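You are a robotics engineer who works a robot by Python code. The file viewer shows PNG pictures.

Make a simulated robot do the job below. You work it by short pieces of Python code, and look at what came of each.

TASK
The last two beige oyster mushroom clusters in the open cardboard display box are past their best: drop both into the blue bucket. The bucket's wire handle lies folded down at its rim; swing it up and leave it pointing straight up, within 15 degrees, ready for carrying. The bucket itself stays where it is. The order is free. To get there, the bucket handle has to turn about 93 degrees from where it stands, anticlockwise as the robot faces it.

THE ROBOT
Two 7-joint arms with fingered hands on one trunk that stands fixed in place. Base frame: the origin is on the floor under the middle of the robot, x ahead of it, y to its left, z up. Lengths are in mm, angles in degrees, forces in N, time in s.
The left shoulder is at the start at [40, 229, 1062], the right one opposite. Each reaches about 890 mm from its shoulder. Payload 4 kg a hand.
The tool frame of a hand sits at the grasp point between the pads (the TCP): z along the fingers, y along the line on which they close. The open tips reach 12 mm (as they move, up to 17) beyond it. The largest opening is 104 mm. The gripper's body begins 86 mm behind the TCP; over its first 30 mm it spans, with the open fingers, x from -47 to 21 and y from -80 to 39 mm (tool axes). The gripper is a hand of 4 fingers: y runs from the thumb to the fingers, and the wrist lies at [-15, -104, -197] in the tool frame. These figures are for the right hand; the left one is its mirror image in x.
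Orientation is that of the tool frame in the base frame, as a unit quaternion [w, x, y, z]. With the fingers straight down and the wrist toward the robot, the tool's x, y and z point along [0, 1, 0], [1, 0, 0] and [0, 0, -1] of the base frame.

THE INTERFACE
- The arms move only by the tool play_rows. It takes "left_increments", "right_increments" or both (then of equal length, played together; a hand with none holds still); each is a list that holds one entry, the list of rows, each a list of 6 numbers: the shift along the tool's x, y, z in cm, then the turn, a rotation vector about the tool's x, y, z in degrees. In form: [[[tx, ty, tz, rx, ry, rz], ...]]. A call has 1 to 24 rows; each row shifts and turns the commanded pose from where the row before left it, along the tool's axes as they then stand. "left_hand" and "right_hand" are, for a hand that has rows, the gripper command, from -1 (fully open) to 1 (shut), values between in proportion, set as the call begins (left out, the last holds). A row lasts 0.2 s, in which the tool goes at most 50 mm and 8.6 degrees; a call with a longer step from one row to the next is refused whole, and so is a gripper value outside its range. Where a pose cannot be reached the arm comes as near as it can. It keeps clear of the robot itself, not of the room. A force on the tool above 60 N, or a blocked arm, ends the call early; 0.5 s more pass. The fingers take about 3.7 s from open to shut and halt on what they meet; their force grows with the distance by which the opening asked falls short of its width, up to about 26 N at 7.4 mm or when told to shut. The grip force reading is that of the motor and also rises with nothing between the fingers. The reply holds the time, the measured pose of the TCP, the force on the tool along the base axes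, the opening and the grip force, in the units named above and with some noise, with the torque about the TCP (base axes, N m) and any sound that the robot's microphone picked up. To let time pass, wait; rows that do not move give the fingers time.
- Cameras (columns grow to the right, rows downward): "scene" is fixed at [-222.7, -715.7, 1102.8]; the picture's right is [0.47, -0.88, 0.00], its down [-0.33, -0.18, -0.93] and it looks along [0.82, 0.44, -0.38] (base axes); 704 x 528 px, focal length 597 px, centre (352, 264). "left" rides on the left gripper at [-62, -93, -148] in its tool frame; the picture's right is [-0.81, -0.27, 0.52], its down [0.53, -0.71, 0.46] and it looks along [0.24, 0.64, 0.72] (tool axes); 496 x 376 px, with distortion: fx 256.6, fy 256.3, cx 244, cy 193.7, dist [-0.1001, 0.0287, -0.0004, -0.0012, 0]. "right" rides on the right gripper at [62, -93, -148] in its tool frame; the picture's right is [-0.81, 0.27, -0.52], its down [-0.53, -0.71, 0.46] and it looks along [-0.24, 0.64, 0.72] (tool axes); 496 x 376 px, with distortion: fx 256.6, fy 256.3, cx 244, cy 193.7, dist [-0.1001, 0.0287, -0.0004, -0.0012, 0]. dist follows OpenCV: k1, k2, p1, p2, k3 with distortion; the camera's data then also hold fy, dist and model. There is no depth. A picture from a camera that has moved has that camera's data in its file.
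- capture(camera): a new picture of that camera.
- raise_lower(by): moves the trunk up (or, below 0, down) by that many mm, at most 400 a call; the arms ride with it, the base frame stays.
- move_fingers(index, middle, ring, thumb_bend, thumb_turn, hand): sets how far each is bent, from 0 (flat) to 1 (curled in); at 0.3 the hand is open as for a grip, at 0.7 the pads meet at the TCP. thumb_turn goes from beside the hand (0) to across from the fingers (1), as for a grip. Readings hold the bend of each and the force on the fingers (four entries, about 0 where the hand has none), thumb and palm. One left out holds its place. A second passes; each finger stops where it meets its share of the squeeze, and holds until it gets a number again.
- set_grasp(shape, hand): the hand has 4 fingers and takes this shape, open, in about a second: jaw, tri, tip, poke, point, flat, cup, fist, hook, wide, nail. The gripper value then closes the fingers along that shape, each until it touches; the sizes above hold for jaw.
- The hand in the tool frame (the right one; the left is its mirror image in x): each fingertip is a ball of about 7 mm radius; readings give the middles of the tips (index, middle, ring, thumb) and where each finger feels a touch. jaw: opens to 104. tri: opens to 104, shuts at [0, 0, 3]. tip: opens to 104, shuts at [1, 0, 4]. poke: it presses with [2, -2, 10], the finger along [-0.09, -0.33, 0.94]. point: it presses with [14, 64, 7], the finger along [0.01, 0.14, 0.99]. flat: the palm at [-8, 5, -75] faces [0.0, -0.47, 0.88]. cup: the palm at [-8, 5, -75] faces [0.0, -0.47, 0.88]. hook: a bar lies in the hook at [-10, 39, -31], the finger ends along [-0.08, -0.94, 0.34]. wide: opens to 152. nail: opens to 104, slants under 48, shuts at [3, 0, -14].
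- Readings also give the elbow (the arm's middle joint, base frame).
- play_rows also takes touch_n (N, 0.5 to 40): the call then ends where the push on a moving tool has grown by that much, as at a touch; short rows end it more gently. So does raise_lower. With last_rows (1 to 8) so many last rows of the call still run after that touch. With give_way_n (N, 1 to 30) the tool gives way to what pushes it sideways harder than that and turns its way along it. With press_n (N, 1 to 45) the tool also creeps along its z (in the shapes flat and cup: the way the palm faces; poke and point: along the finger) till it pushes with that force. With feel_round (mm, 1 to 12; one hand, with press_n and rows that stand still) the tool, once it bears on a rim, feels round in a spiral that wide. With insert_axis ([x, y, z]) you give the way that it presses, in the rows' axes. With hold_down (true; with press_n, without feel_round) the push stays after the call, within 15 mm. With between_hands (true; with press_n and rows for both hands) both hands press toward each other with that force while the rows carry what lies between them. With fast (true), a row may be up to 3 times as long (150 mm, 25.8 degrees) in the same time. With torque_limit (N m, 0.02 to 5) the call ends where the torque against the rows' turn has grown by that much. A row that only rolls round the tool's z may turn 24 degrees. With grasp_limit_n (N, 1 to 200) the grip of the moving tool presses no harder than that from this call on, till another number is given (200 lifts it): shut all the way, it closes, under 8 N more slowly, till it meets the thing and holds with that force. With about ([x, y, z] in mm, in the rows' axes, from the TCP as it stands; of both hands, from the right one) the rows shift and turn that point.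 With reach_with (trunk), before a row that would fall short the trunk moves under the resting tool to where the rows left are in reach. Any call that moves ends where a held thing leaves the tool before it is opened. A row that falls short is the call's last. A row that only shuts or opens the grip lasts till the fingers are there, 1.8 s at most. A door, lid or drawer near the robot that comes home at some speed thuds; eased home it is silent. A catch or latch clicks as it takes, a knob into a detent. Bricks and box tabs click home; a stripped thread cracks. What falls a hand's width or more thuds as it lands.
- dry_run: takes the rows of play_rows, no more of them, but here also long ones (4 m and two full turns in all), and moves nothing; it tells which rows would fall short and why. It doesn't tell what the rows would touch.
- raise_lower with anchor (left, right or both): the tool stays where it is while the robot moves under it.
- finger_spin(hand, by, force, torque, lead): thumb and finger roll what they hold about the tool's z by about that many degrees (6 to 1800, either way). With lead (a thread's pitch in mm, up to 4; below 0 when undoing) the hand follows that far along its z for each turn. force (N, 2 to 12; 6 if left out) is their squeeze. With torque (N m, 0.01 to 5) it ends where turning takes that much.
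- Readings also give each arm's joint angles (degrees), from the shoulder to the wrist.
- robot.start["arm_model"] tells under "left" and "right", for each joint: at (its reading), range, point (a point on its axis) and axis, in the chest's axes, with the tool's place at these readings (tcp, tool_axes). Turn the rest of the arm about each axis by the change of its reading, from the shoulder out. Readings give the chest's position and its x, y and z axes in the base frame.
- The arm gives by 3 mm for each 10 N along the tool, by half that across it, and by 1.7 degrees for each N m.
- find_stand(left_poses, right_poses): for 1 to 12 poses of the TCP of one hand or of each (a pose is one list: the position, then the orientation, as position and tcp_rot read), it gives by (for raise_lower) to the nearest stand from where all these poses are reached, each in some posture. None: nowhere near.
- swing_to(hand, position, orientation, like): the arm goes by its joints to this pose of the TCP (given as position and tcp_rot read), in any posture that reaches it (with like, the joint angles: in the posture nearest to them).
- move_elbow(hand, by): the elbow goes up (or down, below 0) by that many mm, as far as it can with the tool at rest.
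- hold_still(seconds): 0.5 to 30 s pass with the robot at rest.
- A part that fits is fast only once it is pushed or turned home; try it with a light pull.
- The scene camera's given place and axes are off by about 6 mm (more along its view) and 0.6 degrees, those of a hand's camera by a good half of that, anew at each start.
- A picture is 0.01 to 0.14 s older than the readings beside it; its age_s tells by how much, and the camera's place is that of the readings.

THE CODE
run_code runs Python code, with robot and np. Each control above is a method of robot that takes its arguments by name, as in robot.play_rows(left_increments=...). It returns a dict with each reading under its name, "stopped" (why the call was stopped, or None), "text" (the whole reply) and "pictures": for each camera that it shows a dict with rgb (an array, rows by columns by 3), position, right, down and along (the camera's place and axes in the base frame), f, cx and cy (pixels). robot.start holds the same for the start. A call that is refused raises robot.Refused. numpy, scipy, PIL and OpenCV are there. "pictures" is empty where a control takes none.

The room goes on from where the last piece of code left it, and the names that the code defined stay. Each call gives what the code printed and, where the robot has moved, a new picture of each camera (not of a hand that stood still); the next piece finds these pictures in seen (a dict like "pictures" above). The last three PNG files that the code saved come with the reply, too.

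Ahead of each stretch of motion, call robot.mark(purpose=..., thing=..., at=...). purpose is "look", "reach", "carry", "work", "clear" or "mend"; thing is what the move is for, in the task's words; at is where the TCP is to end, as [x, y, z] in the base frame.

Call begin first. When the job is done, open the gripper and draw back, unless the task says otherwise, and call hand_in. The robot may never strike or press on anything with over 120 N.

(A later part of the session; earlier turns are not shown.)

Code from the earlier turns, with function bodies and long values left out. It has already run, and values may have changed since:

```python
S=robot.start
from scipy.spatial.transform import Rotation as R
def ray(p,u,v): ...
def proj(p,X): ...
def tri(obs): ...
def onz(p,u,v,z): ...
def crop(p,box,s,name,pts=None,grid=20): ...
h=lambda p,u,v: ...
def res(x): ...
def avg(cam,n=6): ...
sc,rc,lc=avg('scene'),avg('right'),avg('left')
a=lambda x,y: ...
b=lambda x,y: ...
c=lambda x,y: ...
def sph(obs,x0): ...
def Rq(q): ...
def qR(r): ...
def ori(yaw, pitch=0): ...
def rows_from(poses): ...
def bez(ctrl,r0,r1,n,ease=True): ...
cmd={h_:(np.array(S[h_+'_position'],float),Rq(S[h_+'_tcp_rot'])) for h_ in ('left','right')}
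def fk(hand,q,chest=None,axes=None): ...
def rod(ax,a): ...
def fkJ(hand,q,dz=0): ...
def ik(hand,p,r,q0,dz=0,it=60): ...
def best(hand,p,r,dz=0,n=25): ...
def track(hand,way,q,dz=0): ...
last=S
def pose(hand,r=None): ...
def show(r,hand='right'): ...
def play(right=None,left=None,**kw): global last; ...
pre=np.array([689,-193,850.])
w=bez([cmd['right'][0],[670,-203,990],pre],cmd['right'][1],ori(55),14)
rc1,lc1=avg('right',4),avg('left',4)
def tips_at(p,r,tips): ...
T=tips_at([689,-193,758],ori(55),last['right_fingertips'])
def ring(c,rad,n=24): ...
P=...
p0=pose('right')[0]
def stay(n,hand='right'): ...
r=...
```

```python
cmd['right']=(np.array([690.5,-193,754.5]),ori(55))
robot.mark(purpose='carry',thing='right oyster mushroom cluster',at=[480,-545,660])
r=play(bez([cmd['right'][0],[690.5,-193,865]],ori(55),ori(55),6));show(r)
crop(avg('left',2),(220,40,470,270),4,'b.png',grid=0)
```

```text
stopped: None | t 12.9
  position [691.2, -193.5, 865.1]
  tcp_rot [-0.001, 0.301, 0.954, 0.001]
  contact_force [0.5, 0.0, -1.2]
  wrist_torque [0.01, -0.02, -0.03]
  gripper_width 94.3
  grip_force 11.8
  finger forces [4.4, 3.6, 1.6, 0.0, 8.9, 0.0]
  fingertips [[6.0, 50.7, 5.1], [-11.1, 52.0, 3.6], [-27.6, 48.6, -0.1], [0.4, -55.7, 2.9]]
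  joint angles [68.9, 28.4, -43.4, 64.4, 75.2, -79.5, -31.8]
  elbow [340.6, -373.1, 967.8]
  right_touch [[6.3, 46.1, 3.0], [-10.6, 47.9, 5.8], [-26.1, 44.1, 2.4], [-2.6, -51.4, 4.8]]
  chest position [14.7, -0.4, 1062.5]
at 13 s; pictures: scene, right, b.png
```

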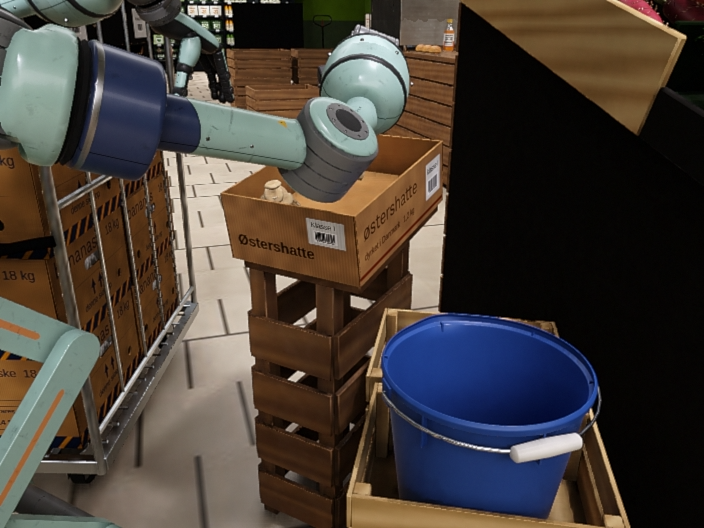

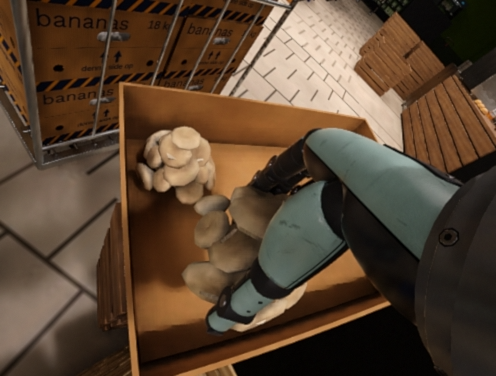

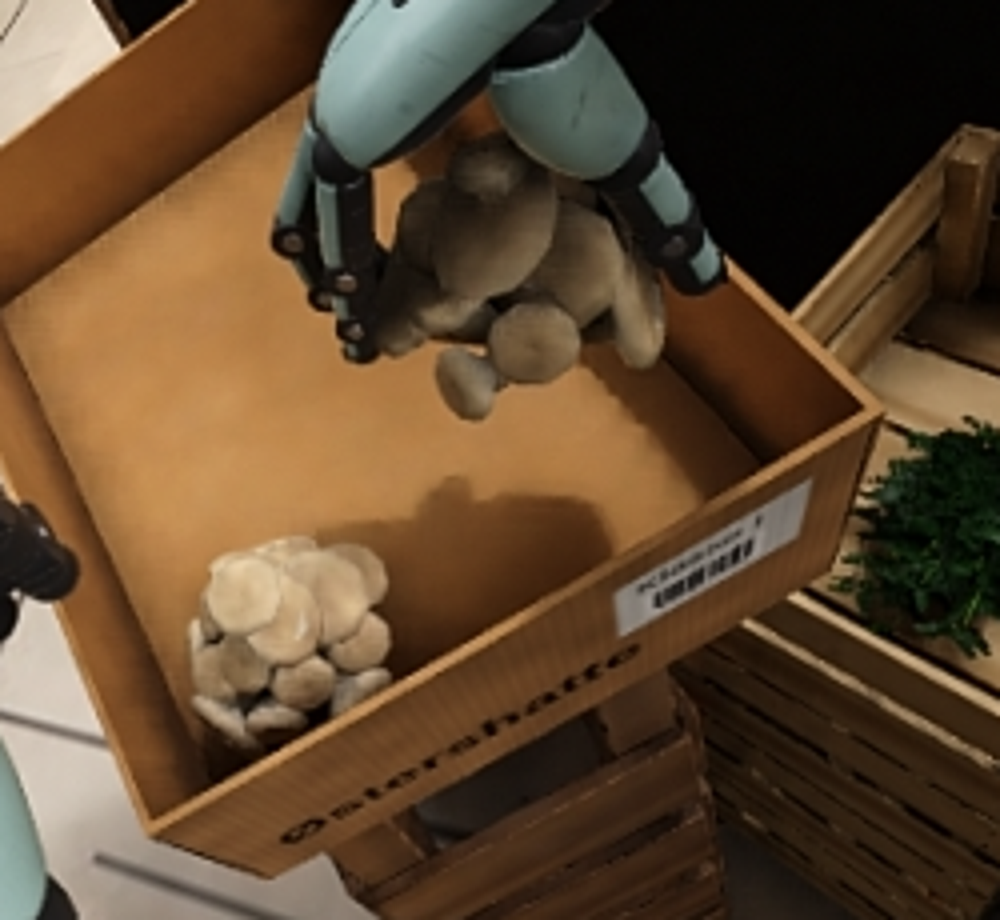

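```python
w=bez([cmd['right'][0],[650,-290,915],[478,-540,930],[478,-540,820],[478,-540,660]],ori(55),ori(25),17)
print(np.array([p for p,_ in w]))
d=robot.dry_run(right_increments=[rows_from(w)])['text'];print(d)
if d.startswith('every'):
    robot.mark(purpose='carry',thing='right oyster mushroom cluster',at=[478,-540,660])
    r=play(w);show(r)
```

```text
[[ 690.5 -193.   865. ]
 [ 684.1 -207.2  871.5]
 [ 674.3 -226.9  878.8]
 [ 661.  -251.3  885.7]
 [ 644.8 -279.7  891.6]
 [ 626.  -311.3  895.8]
 [ 605.1 -345.4  897.7]
 [ 582.7 -381.   896.4]
 [ 559.5 -417.1  890.8]
 [ 536.5 -452.4  879.3]
 [ 515.2 -484.7  860. ]
 [ 498.  -510.5  831.8]
 [ 486.9 -526.9  797.3]
 [ 481.3 -535.2  761.7]
 [ 478.9 -538.6  728.7]
 [ 478.2 -539.7  700.1]
 [ 478.  -540.   676.9]
 [ 478.  -540.   660. ]]
every row is in reach
right fingertips at the last pose, as now bent (base frame): [[520.0, -513.0, 655.0], [528.0, -528.0, 656.0], [532.0, -544.0, 660.0], [426.0, -563.0, 657.0]]
stopped: None | t 16.8
  position [476.5, -538.8, 660.0]
  tcp_rot [-0.001, 0.536, 0.844, -0.002]
  contact_force [0.2, 0.7, -1.9]
  wrist_torque [-0.01, 0.0, 0.02]
  gripper_width 93.8
  grip_force 12.2
  finger forces [4.1, 3.4, 1.5, 0.0, 8.3, 0.0]
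  fingertips [[5.0, 51.1, 4.9], [-11.1, 52.0, 3.6], [-27.6, 49.4, -0.4], [0.4, -55.7, 2.9]]
  joint angles [10.7, 76.5, -29.3, 82.2, 103.8, -38.7, -41.6]
  elbow [85.5, -559.0, 974.1]
  right_touch [[4.7, 45.5, 1.9], [-11.3, 47.4, 5.5], [-27.0, 43.9, 3.6], [-1.2, -51.0, 5.1]]
  chest position [14.0, 0.3, 1061.0]
at 17 s; pictures: scene, right
```

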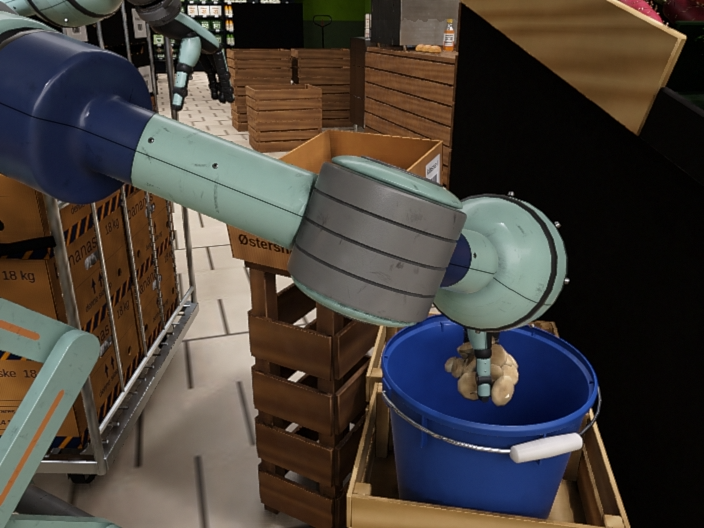

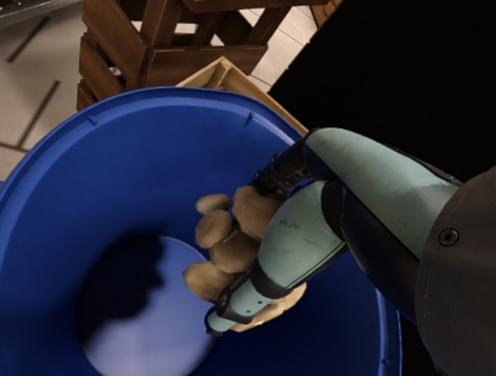

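```python
robot.mark(purpose='clear',thing='right oyster mushroom cluster',at=[478,-540,660])
r=play(stay(1),right_hand=-0.6);show(r)
rc2=avg('right',4)
crop(rc2,(0,0,496,376),3,'a.png',ring([467.9,-548.9,682.2],138,60)+[[563.8,-452.9,670.5],[597.9,-583.5,672.1],[366.7,-447.5,663.9]],grid=50)
# plan for the left cluster
ot=[[5.6,67.3,-2.0],[-11.2,68.0,-1.5],[-27.6,67.8,-5.8],[-0.4,-67.6,-2.7]]
g1=np.array([692.4,-63.5,755])+ori(40).apply([5,0,0]);print(g1)
T=tips_at(g1,ori(40),ot);print(T)
P=sum([ring(t,8,12) for t in T],[])+ring([692.4,-63.5,765],47,40)
crop(rc1,(100,60,280,230),6,'c.png',P);crop(lc1,(230,140,360,270),8,'b.png',P)
```

```text
stopped: None | t 18.3
  position [476.9, -539.2, 660.1]
  tcp_rot [0.0, 0.536, 0.844, 0.0]
  contact_force [-0.1, -0.8, -0.4]
  wrist_torque [0.01, -0.02, 0.01]
  gripper_width 120.4
  grip_force 0.1
  finger forces [0.1, 0.1, 0.0, 0.0, 0.0, 0.1]
  fingertips [[6.2, 67.0, -2.2], [-11.1, 68.0, -1.3], [-28.3, 67.6, -5.2], [-0.1, -67.9, -2.8]]
  joint angles [10.4, 76.5, -29.0, 82.0, 104.5, -38.6, -42.4]
  elbow [83.8, -557.9, 975.0]
  chest position [13.8, 0.5, 1061.0]
[689.2 -59.7 755. ]
[[ 737.1  -12.1  757. ]
 [ 748.5  -24.5  756.5]
 [ 758.9  -37.2  760.8]
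 [ 637.7 -103.4  757.7]]
at 18 s; pictures: scene, right, a.png, c.png, b.png
```

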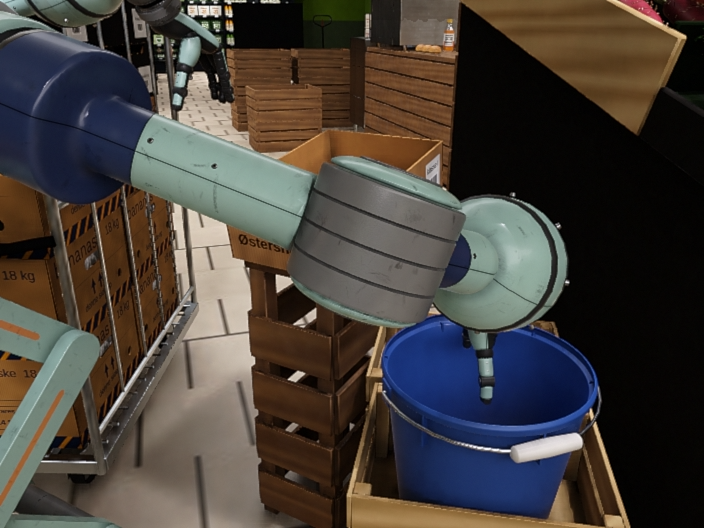

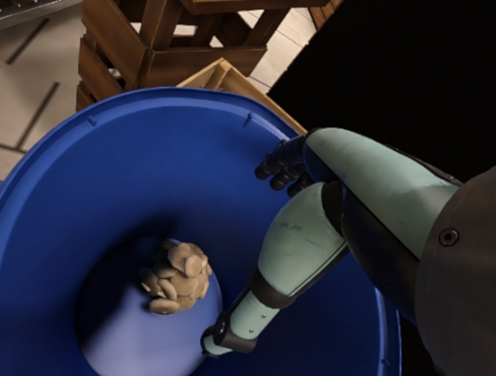

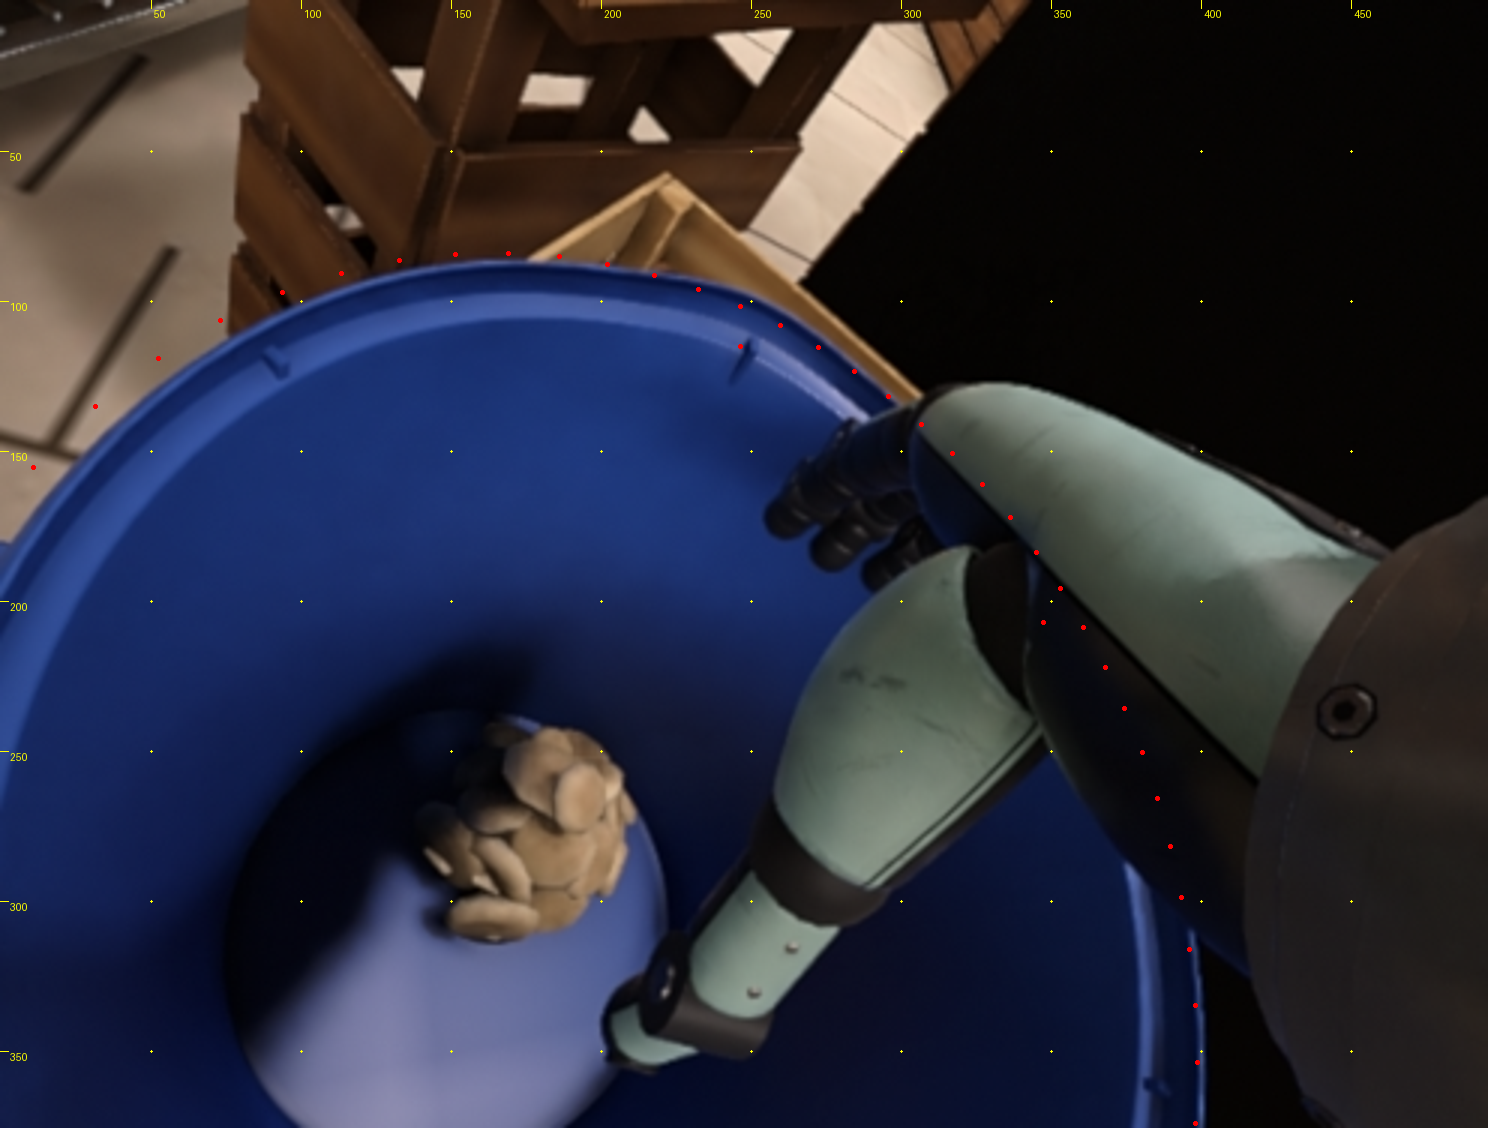

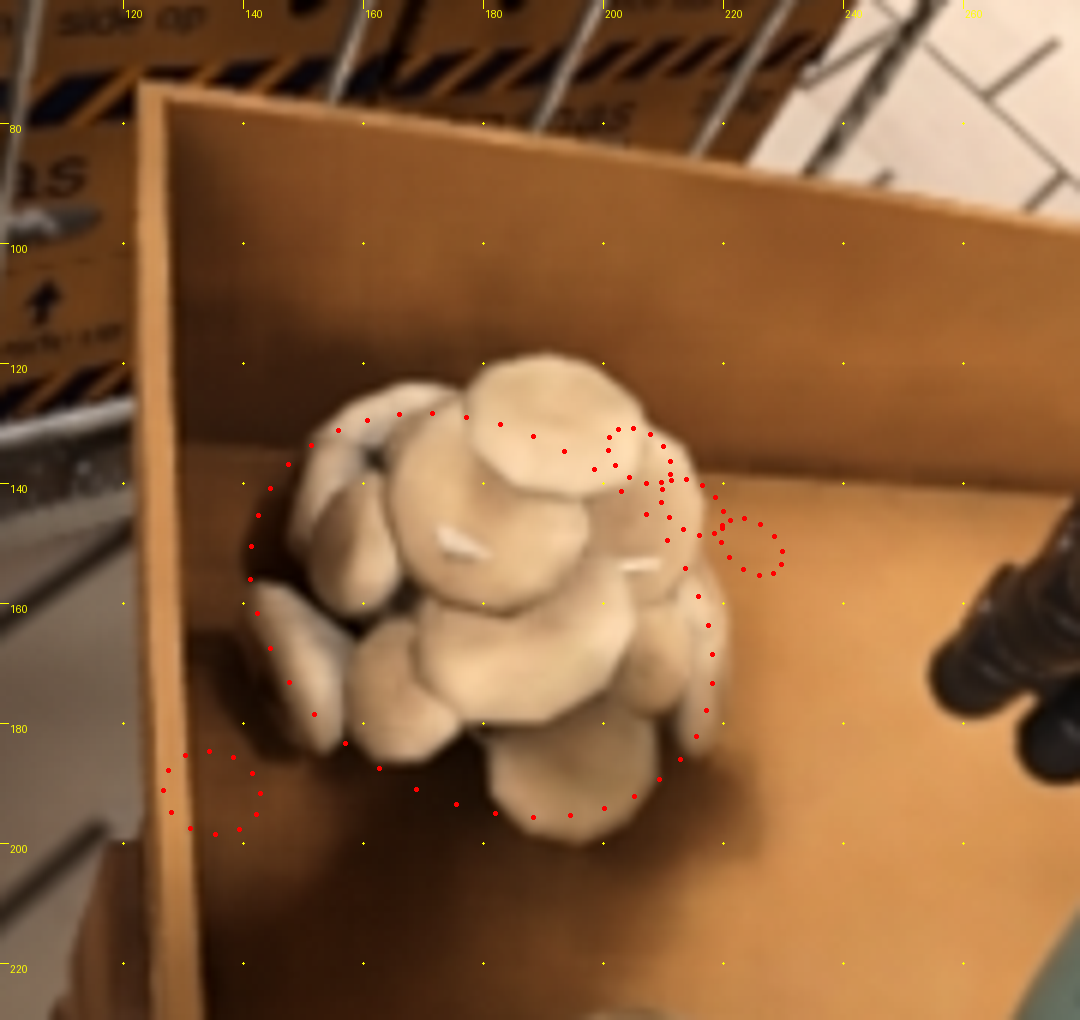

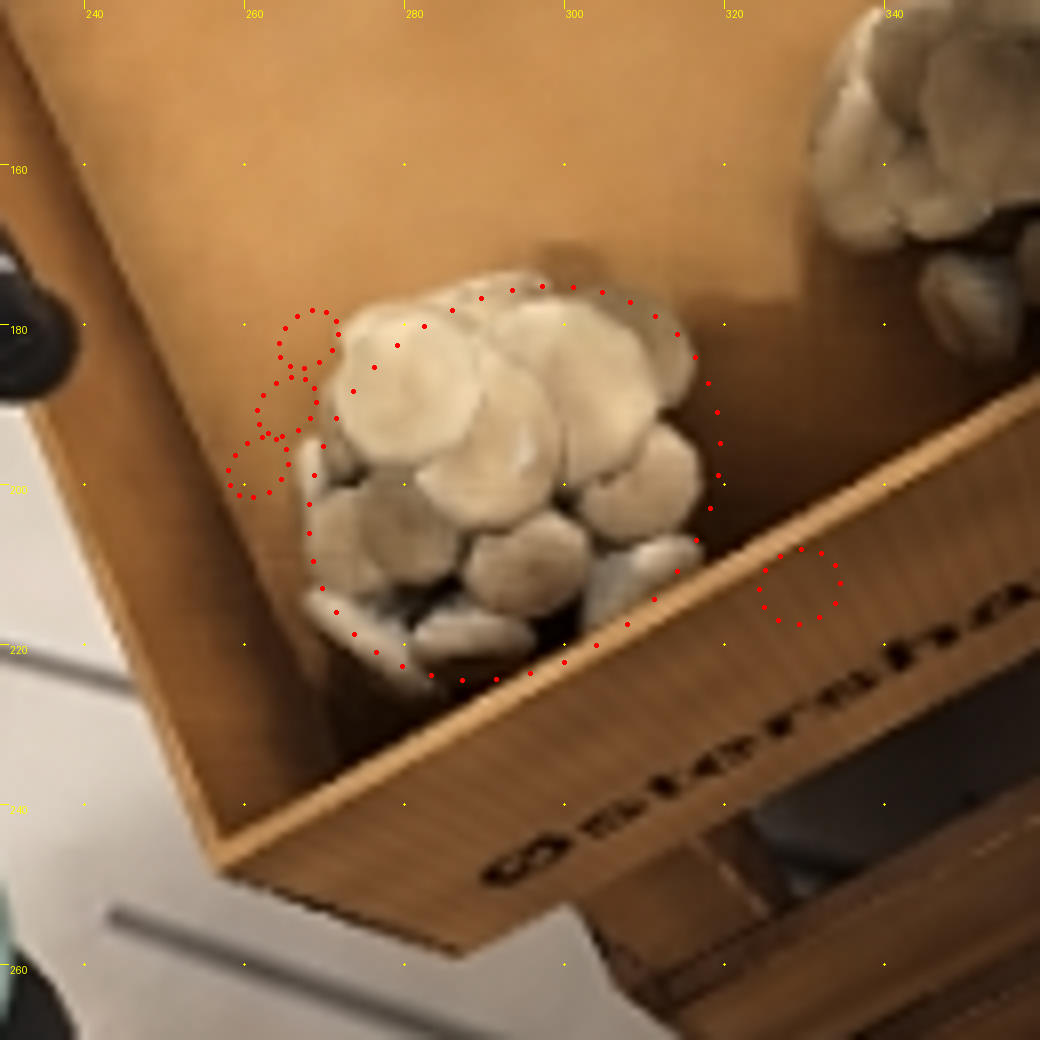

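```python
w=bez([cmd['right'][0],[478,-540,850],[520,-450,950],[680,-100,920],[692,-63,855]],ori(25),ori(45),20)
wl=bez([cmd['left'][0],cmd['left'][0]+[-70,40,40]],cmd['left'][1],cmd['left'][1],12);wl+= [wl[-1]]*8
track('left',[wl[0],wl[-1]],last['left_joint angles'])
print(np.array([p for p,_ in w]).T, np.abs(np.linalg.norm(np.array(rows_from(w))[:,:3],axis=1)).max())
d=robot.dry_run(right_increments=[rows_from(w)],left_increments=[rows_from(wl)])['text'];print(d)
print('cage corner',tri([h(sc,210,945),(rc1,38,165)]))
```

```text
[ 460.8   -5.2 1020.7] [ 100.    19.   -72.7  113.4   68.9 -106.6   87.5] 0.2 elbow [ 370.1  313.5 1129.1]
[[ 478.   478.1  478.7  480.3  483.6  489.4  498.4  510.7  525.7  542.3  559.9  577.8  595.6  612.9  629.3  644.7  658.5  670.6  680.6  687.9  692. ]
 [-540.  -539.7 -538.4 -535.  -528.  -515.4 -495.8 -469.  -436.5 -400.1 -361.5 -322.1 -282.8 -244.5 -207.9 -173.6 -142.3 -114.7  -91.5  -73.8  -63. ]
 [ 660.   676.5  698.4  724.9  755.   786.8  817.8  845.1  867.   883.3  894.6  901.7  905.3  905.9  904.   899.9  894.   886.3  877.2  866.6  855. ]] 4.386746377346504
every row is in reach
left fingertips at the last pose, as now bent (base frame): [[517.0, -11.0, 1019.0], [518.0, 6.0, 1018.0], [519.0, 23.0, 1022.0], [400.0, -5.0, 1020.0]]
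right fingertips at the last pose, as now bent (base frame): [[734.0, -12.0, 858.0], [747.0, -23.0, 857.0], [759.0, -35.0, 861.0], [643.0, -112.0, 859.0]]
cage corner (array([479.2, 313.1, 132. ]), array([3., 3.]))
at 18 s; pictures: scene
```

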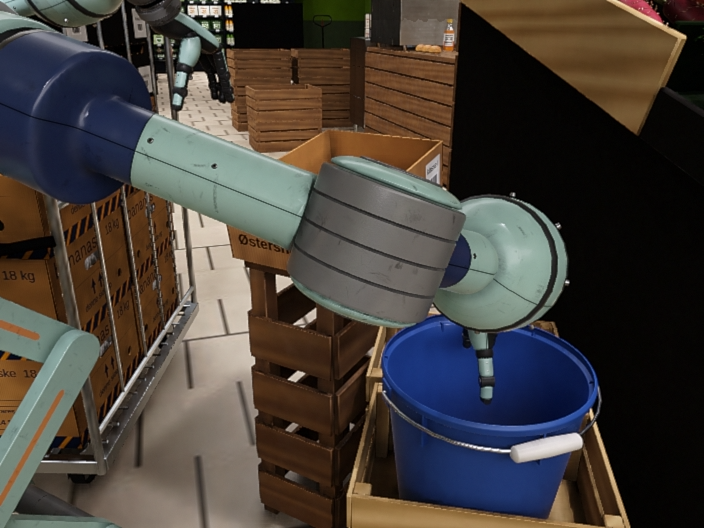

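```python
wl=bez([cmd['left'][0],cmd['left'][0]+[-70,50,5]],cmd['left'][1],cmd['left'][1],12);wl+= [wl[-1]]*8
robot.mark(purpose='reach',thing='left oyster mushroom cluster',at=[692,-63,756])
r=play(w,wl,right_hand=-0.5);show(r);show(r,'left')
rc3=avg('right',4)
T=tips_at([692,-63,756],ori(45),last['right_fingertips']);print(T)
P=sum([ring(t,8,12) for t in T],[])+ring([692.4,-63.5,765],47,40)
crop(rc3,(80,130,330,376),4,'a.png',P);crop(avg('left',2),(220,40,470,270),4,'b.png',P)
```

```text
stopped: None | t 23.5
  position [691.4, -64.8, 855.1]
  tcp_rot [0.001, 0.383, 0.924, 0.001]
  contact_force [-0.3, 0.2, 0.1]
  wrist_torque [-0.01, 0.01, -0.02]
  gripper_width 115.7
  grip_force 0.1
  finger forces [0.0, 0.0, 0.1, 0.1, 0.0, 0.0]
  fingertips [[5.8, 64.3, -0.4], [-12.2, 65.2, 1.3], [-28.6, 64.8, -2.7], [-0.1, -64.8, -1.1]]
  joint angles [68.8, 17.5, -48.8, 68.8, 60.9, -74.4, -7.7]
  elbow [362.6, -310.1, 957.3]
  chest position [14.0, 0.4, 1060.7]
stopped: None | t 23.5
  position [459.9, 4.6, 987.1]
  tcp_rot [0.0, 0.706, 0.708, 0.0]
  contact_force [-0.5, 0.2, 1.1]
  wrist_torque [0.03, 0.01, 0.05]
  gripper_width 103.6
  grip_force 0.1
  finger forces [0.1, 0.0, 0.0, 0.1, 0.1, 0.0]
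  fingertips [[-6.0, 58.2, 3.6], [11.5, 59.1, 4.3], [27.5, 60.0, 0.7], [-0.7, -58.9, 1.9]]
  joint angles [104.0, 22.5, -80.9, 119.4, 70.6, -100.3, 93.4]
  elbow [358.9, 334.2, 1147.5]
  chest position [14.0, 0.4, 1060.7]
[[ 733.4  -13.4  756.4]
 [ 746.7  -25.5  754.7]
 [ 758.   -37.4  758.7]
 [ 646.3 -108.9  757.1]]
at 24 s; pictures: scene, right, left, a.png, b.png
```

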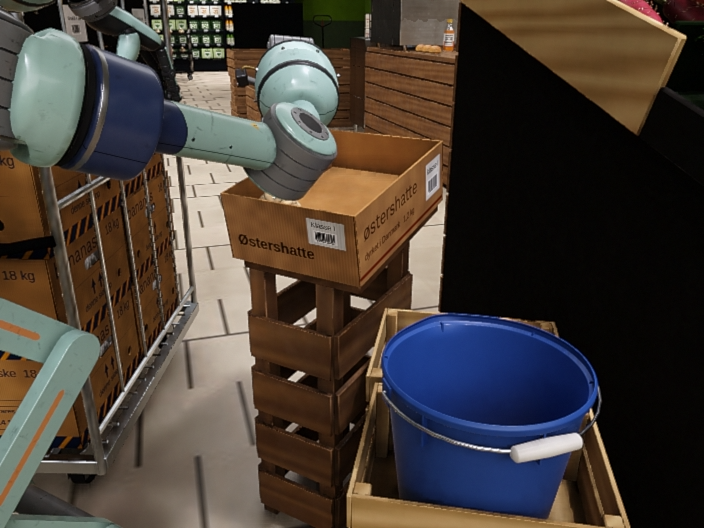

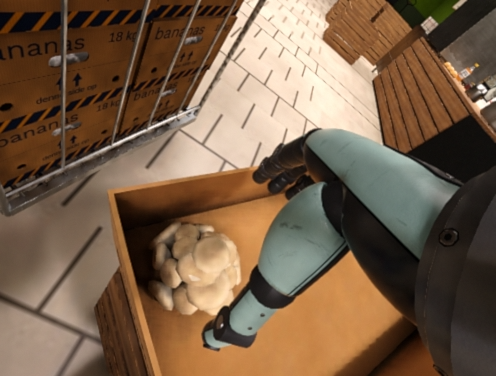

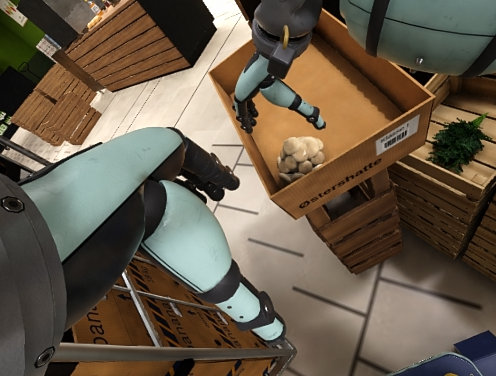

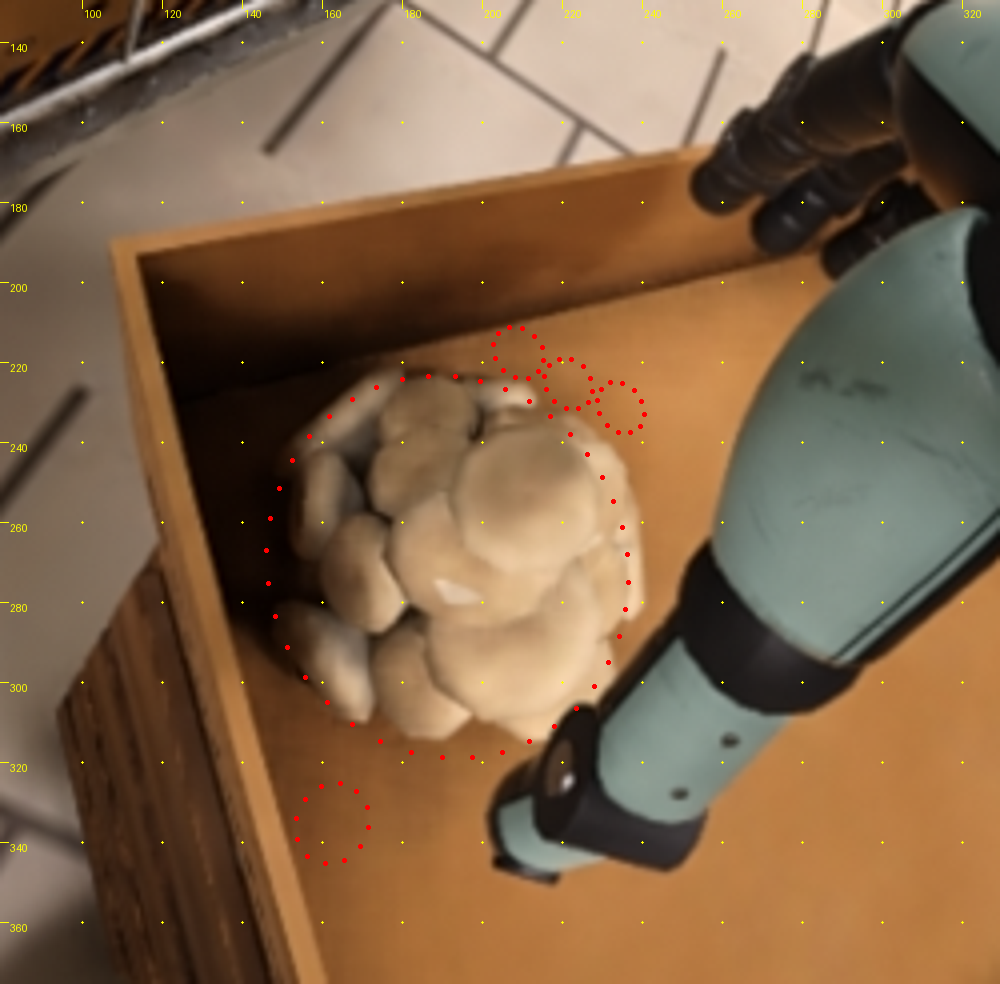

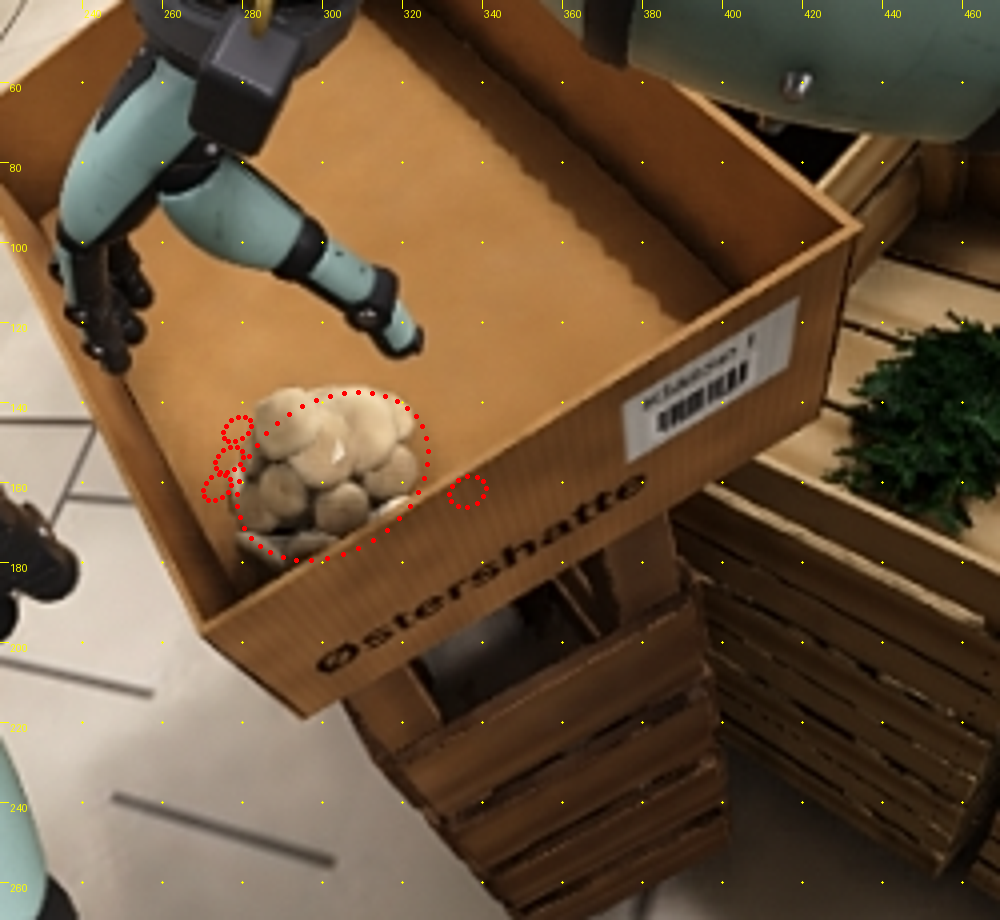

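```python
r=play(bez([cmd['right'][0],[693,-61.5,756]],ori(45),ori(45),6,False),touch_n=6);show(r)
if r['stopped'] is None:
    r=play(stay(1),right_hand=1,grasp_limit_n=12);show(r)
    crop(avg('left',2),(220,40,470,270),4,'b.png',grid=0)
```

```text
stopped: None | t 27.9
  position [692.0, -62.0, 756.0]
  tcp_rot [0.001, 0.383, 0.924, 0.001]
  contact_force [0.5, 0.6, 0.1]
  wrist_torque [0.04, -0.01, -0.01]
  gripper_width 115.7
  grip_force 0.1
  finger forces [0.1, 0.0, 0.0, 0.1, 0.0, 0.1]
  fingertips [[5.8, 64.3, -0.4], [-12.2, 65.2, 1.3], [-28.6, 64.8, -2.7], [-0.1, -64.8, -1.1]]
  joint angles [61.4, 16.8, -51.7, 65.0, 58.7, -64.4, -11.3]
  elbow [343.2, -304.7, 919.1]
  chest position [14.2, 0.5, 1060.9]
stopped: None | t 29.8
  position [691.7, -62.1, 755.8]
  tcp_rot [-0.001, 0.383, 0.924, 0.001]
  contact_force [-0.9, 0.0, 1.2]
  wrist_torque [-0.01, 0.04, -0.02]
  gripper_width 86.6
  grip_force 12.1
  finger forces [5.9, 3.0, 0.0, 0.0, 9.3, 0.0]
  fingertips [[6.4, 51.8, 4.2], [-11.3, 49.1, 4.2], [-28.0, 46.8, 0.0], [-0.9, -47.9, 4.4]]
  joint angles [61.3, 16.8, -51.7, 65.0, 58.7, -64.5, -11.2]
  elbow [341.9, -308.3, 915.2]
  right_touch [[5.7, 46.9, 4.1], [-10.8, 44.1, 3.1], None, [2.6, -43.4, 1.5]]
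  chest position [14.1, 0.5, 1060.9]
at 30 s; pictures: scene, right, b.png
```

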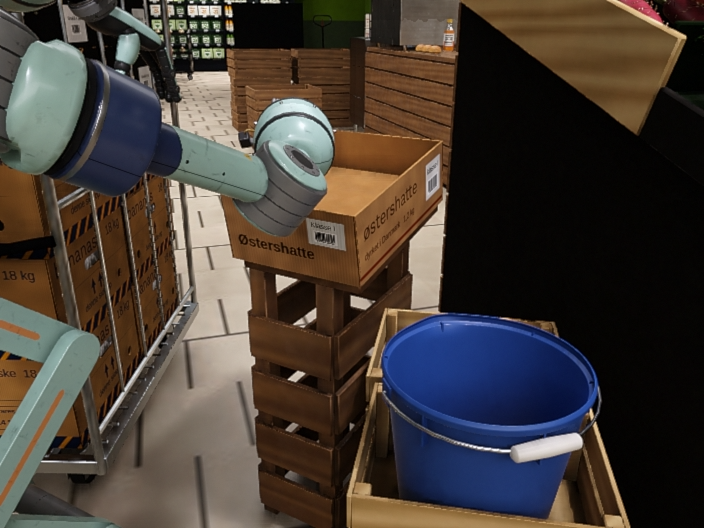

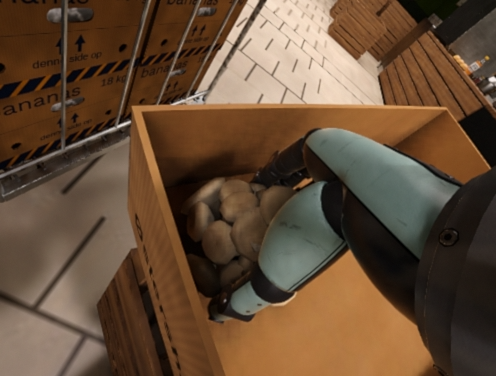

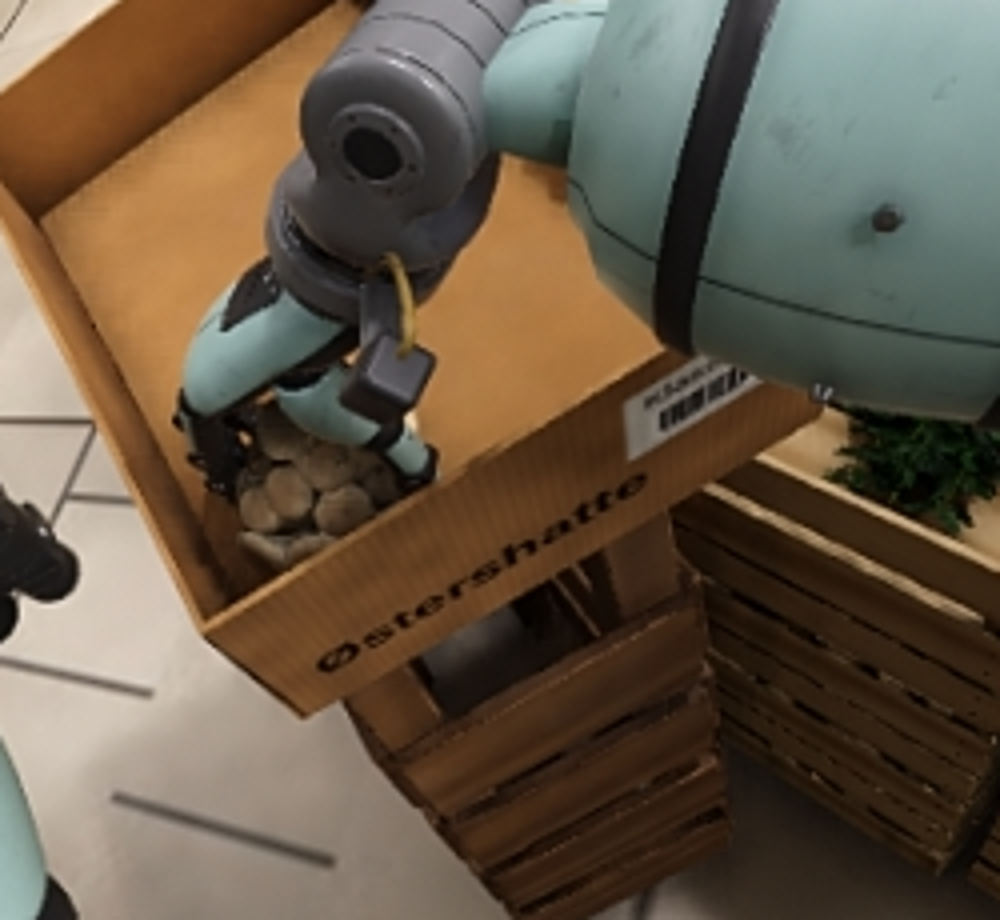

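```python
robot.mark(purpose='carry',thing='left oyster mushroom cluster',at=[455,-560,660])
r=play(bez([cmd['right'][0],[693,-61.5,850],[688,-130,875]],ori(45),ori(35),7));show(r)
crop(avg('left',2),(220,0,470,230),4,'b.png',grid=0)
for tw in (0,10,20):
    Y=R.from_euler('y',tw,degrees=True)
    way=[cmd['right'],([560,-420,890],ori(-25)),([455,-560,660],ori(-80)),([440,-575,760],ori(-100,-10)),([335,-685,720],ori(-135,-55)*Y),([366,-654,657],ori(-135,-70)*Y),([377,-641,735],ori(-135,-45)*Y),([416,-601,790],ori(-135,-20)*Y),([468,-549,810],ori(-135,0)*Y),([468,-549,810],ori(-135,20)*Y)]
    print(tw);track('right',way,last['right_joint angles'])
    print(robot.dry_run(right_increments=[rows_from(way)])['text'])
```

```text
stopped: None | t 31.8
  position [688.6, -131.0, 876.9]
  tcp_rot [-0.001, 0.46, 0.888, 0.0]
  contact_force [0.2, -0.5, 0.0]
  wrist_torque [0.0, -0.01, 0.03]
  gripper_width 87.2
  grip_force 12.4
  finger forces [5.9, 3.6, 0.0, 0.0, 9.2, 0.0]
  fingertips [[6.4, 51.8, 4.2], [-11.3, 49.1, 4.2], [-28.0, 46.8, 0.0], [-0.9, -47.9, 4.4]]
  joint angles [68.0, 25.0, -46.5, 76.2, 58.7, -77.6, 0.9]
  elbow [344.8, -357.4, 962.6]
  right_touch [[5.5, 48.2, 5.1], [-9.8, 44.2, 3.4], None, [1.8, -43.4, 1.7]]
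  chest position [14.3, 0.6, 1060.9]
0
[ 560 -420  890] [ 50.6  61.2 -34.  105.7  46.4 -91.6  50.8] 0.0 elbow [ 197.9 -522.6  966.8]
[ 455 -560  660] [ 20.7  65.5 -35.3  95.4  29.2 -87.8 103.1] 0.0 elbow [ 121.2 -535.2  922.2]
[ 440 -575  760] [  26.2   70.2  -25.    95.3   47.1 -104.   109.1] 0.3 elbow [ 123.5 -548.9  958.9]
[ 335 -685  720] [  7.   99.5 -52.7  69.7 142.7 -52.1  85.4] 0.0 elbow [  56.1 -572.9 1097. ]
[ 366 -654  657] [  9.3  85.  -53.4  57.1 154.5 -54.8  71. ] 0.2 elbow [  68.5 -570.2 1011.5]
[ 377 -641  735] [ 10.8  98.1 -41.9  81.7 112.2 -57.4 115.1] 0.0 elbow [  58.7 -573.  1094.6]
[ 416 -601  790] [  27.9   76.1  -23.4   88.3   65.9 -107.4  136.7] 0.0 elbow [ 110.9 -560.5  991.5]
[ 468 -549  810] [  85.8   63.4  -93.3   79.7   70.9 -115.   148.4] 0.5 elbow [ 222.4 -523.6 1047.2]
[ 468 -549  810] [ 100.1   48.3 -127.9   70.    80.9 -115.   150.5] 0.3 elbow [ 288.4 -470.1 1087.1]
every row is in reach
right fingertips at the last pose, as now bent (base frame): [[435.0, -589.0, 824.0], [425.0, -575.0, 823.0], [416.0, -560.0, 826.0], [498.0, -518.0, 790.0]]
10
[ 560 -420  890] [ 50.6  61.2 -34.  105.7  46.4 -91.6  50.8] 0.0 elbow [ 197.9 -522.6  966.8]
[ 455 -560  660] [ 20.7  65.5 -35.3  95.4  29.2 -87.8 103.1] 0.0 elbow [ 121.2 -535.2  922.2]
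[ 440 -575  760] [  26.2   70.2  -25.    95.3   47.1 -104.   109.1] 0.3 elbow [ 123.5 -548.9  958.9]
[ 335 -685  720] [ 16.7 103.6 -65.4  79.8 143.2 -37.9  92.6] 0.0 elbow [  38.3 -570.4 1117.9]
[ 366 -654  657] [ 32.   90.9 -84.4  68.6 164.  -39.3  69.6] 22.2 elbow [  57.6 -574.  1042.5]
[ 377 -641  735] [ 28.  101.  -60.3  90.8 103.1 -47.6 130. ] 0.0 elbow [  36.4 -572.3 1104.4]
[ 416 -601  790] [ 33.9  84.7 -39.1  97.1  68.5 -95.2 150.2] 0.0 elbow [  89.8 -570.3 1033.1]
[ 468 -549  810] [  79.5   66.3  -85.8   88.7   62.6 -115.   156.6] 1.0 elbow [ 205.6 -532.3 1034. ]
[ 468 -549  810] [  99.9   51.9 -125.2   79.8   73.  -115.   160.1] 0.3 elbow [ 273.4 -484.9 1084.8]
every row is in reach
right fingertips at the last pose, as now bent (base frame): [[436.0, -589.0, 825.0], [425.0, -576.0, 821.0], [415.0, -561.0, 821.0], [499.0, -518.0, 790.0]]
20
[ 560 -420  890] [ 50.6  61.2 -34.  105.7  46.4 -91.6  50.8] 0.0 elbow [ 197.9 -522.6  966.8]
[ 455 -560  660] [ 20.7  65.5 -35.3  95.4  29.2 -87.8 103.1] 0.0 elbow [ 121.2 -535.2  922.2]
[ 440 -575  760] [  26.2   70.2  -25.    95.3   47.1 -104.   109.1] 0.3 elbow [ 123.5 -548.9  958.9]
[ 335 -685  720] [ 22.  106.5 -72.6  88.6 137.5 -24.3 104.5] 0.1 elbow [  24.1 -567.7 1130.4]
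[ 366 -654  657] [  76.4   95.5 -126.5   78.3  164.   -25.9   76.8] 0.5 elbow [  29.2 -574.4 1046.5]
[ 377 -641  735] [ 58.5 102.1 -87.   98.7  84.4 -45.7 149.2] 0.0 elbow [   6.3 -572.3 1085.8]
[ 416 -601  790] [ 62.7  88.9 -73.5 104.5  63.9 -88.3 163. ] 0.0 elbow [  77.6 -573.  1053.4]
[ 468 -549  810] [  73.3   68.2  -80.3   96.3   54.3 -115.   164.3] 1.3 elbow [ 192.6 -537.7 1022.1]
[ 468 -549  810] [  99.5   54.3 -124.8   87.8   65.6 -115.   169. ] 0.3 elbow [ 262.7 -494.4 1081.6]
every row is in reach
right fingertips at the last pose, as now bent (base frame): [[436.0, -589.0, 826.0], [426.0, -577.0, 820.0], [415.0, -563.0, 817.0], [499.0, -518.0, 790.0]]
at 32 s; pictures: scene, right, b.png
```

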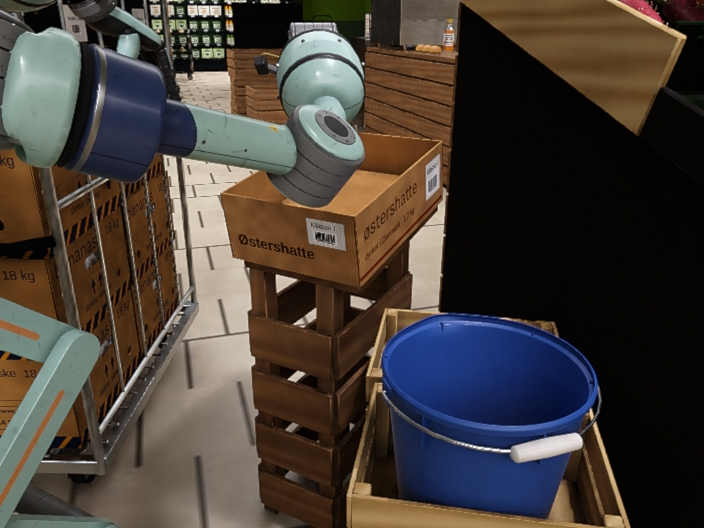

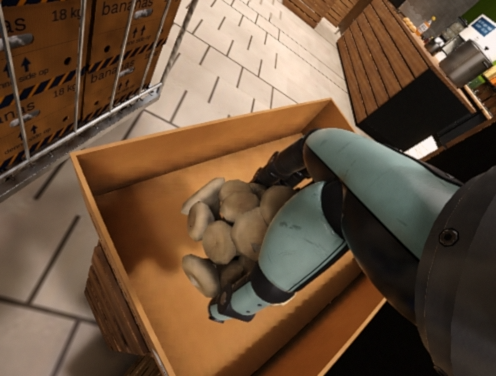

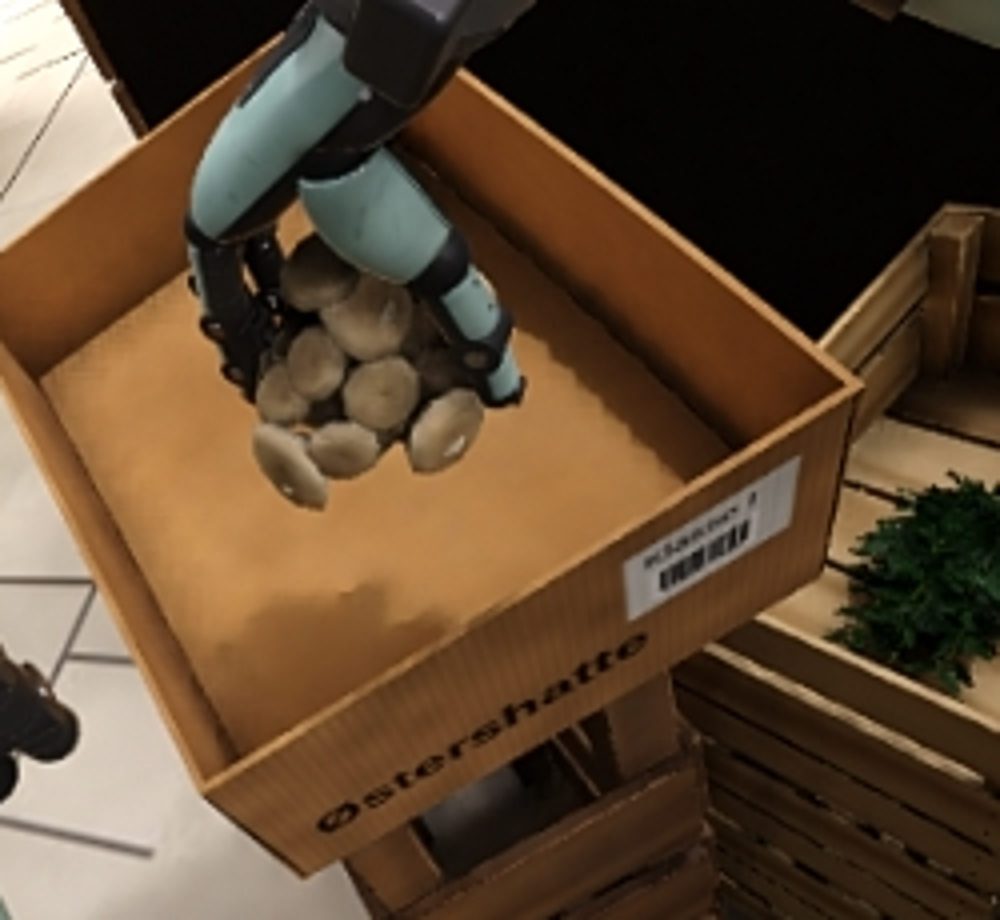

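```python
w=bez([cmd['right'][0],[660,-290,910],[457,-560,910],[457,-560,810],[457,-560,660]],ori(35),ori(-80),20)
print(np.array([p for p,_ in w]).T)
d=robot.dry_run(right_increments=[rows_from(w)])['text'];print(d)
if d.startswith('every'):
    robot.mark(purpose='carry',thing='left oyster mushroom cluster',at=[457,-560,660])
    r=play(w);show(r)
```

```text
[[ 688.   684.9  679.6  671.7  661.1  648.   632.5  614.9  595.7  575.1  553.7  532.1  511.   491.7  476.1  465.8  460.3  458.   457.2  457.   457. ]
 [-130.  -144.9 -164.7 -188.5 -215.7 -245.7 -277.8 -311.5 -346.2 -381.4 -416.4 -450.4 -482.5 -511.  -533.4 -548.  -555.5 -558.7 -559.7 -560.  -560. ]
 [ 875.   878.1  881.6  885.3  888.6  891.2  892.9  893.2  892.   888.6  882.6  873.   859.   839.2  812.9  782.2  750.7  721.6  696.3  675.6  660. ]]
every row is in reach
right fingertips at the last pose, as now bent (base frame): [[471.0, -610.0, 656.0], [454.0, -610.0, 656.0], [436.0, -610.0, 660.0], [447.0, -512.0, 656.0]]
stopped: None | t 36.1
  position [457.3, -560.3, 658.6]
  tcp_rot [-0.002, 0.996, 0.088, -0.002]
  contact_force [0.6, 0.6, -2.0]
  wrist_torque [-0.01, 0.01, 0.03]
  gripper_width 87.2
  grip_force 12.0
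  finger forces [5.9, 3.5, 0.1, 0.0, 9.0, 0.1]
  fingertips [[6.4, 51.8, 4.2], [-11.3, 49.1, 4.2], [-28.0, 46.8, 0.0], [-0.9, -47.9, 4.4]]
  joint angles [23.2, 69.2, -40.4, 97.4, 32.3, -86.1, 106.3]
  elbow [118.1, -544.5, 941.6]
  right_touch [[6.2, 48.4, 4.9], [-9.7, 43.8, 2.7], None, [1.4, -43.4, 1.9]]
  chest position [15.5, -0.2, 1061.4]
at 36 s; pictures: scene, right
```

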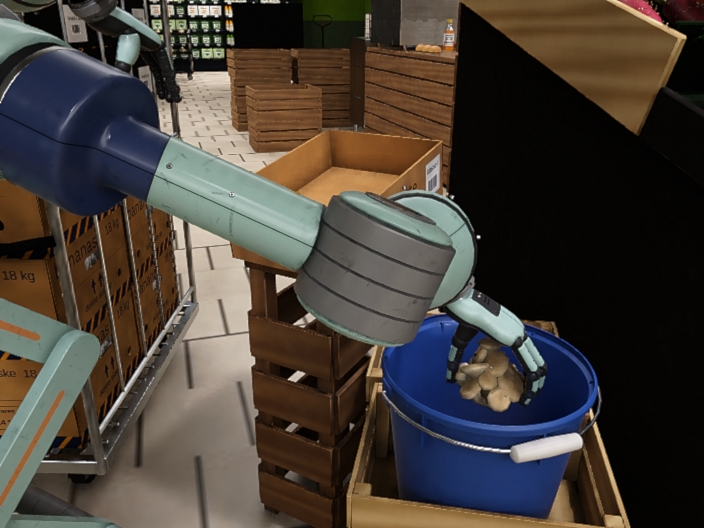

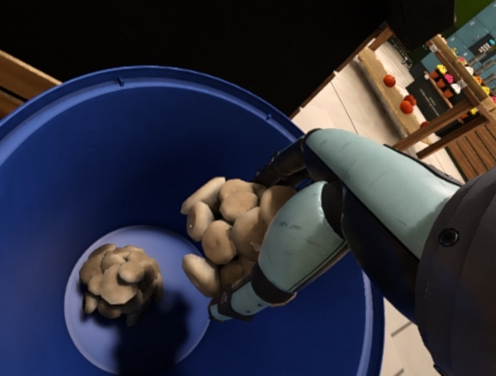

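```python
robot.mark(purpose='clear',thing='left oyster mushroom cluster',at=[457,-560,660])
r=play(stay(1),right_hand=-0.5);show(r)
rc4,sc4,lc4=avg('right',4),avg('scene',6),avg('left',4);last4=dict(last)
T=tips_at(*pose('right'),last['right_fingertips'])
crop(rc4,(0,0,496,376),3,'a.png',ring([467.9,-548.9,682.2],138,60)+[[563.8,-452.9,670.5],[597.9,-583.5,672.1],[366.7,-447.5,663.9]]+list(T),grid=50)
crop(sc4,(360,290,630,528),5,'b.png',T)
crop(lc4,(300,60,496,376),4,'c.png',T)
```

```text
stopped: None | t 37.9
  position [456.4, -560.5, 660.0]
  tcp_rot [-0.002, 0.996, 0.088, -0.001]
  contact_force [-0.2, 0.2, 0.3]
  wrist_torque [-0.04, -0.01, 0.0]
  gripper_width 113.9
  grip_force 0.0
  finger forces [0.0, 0.1, 0.1, 0.0, 0.0, 0.0]
  fingertips [[5.9, 63.9, -0.8], [-10.9, 64.5, 1.4], [-28.3, 65.4, -1.9], [0.6, -65.6, -0.4]]
  joint angles [23.1, 69.3, -40.4, 97.5, 32.2, -86.0, 106.3]
  elbow [115.1, -546.5, 940.6]
  chest position [15.0, -0.0, 1061.4]
at 38 s; pictures: scene, right, a.png, b.png, c.png
```

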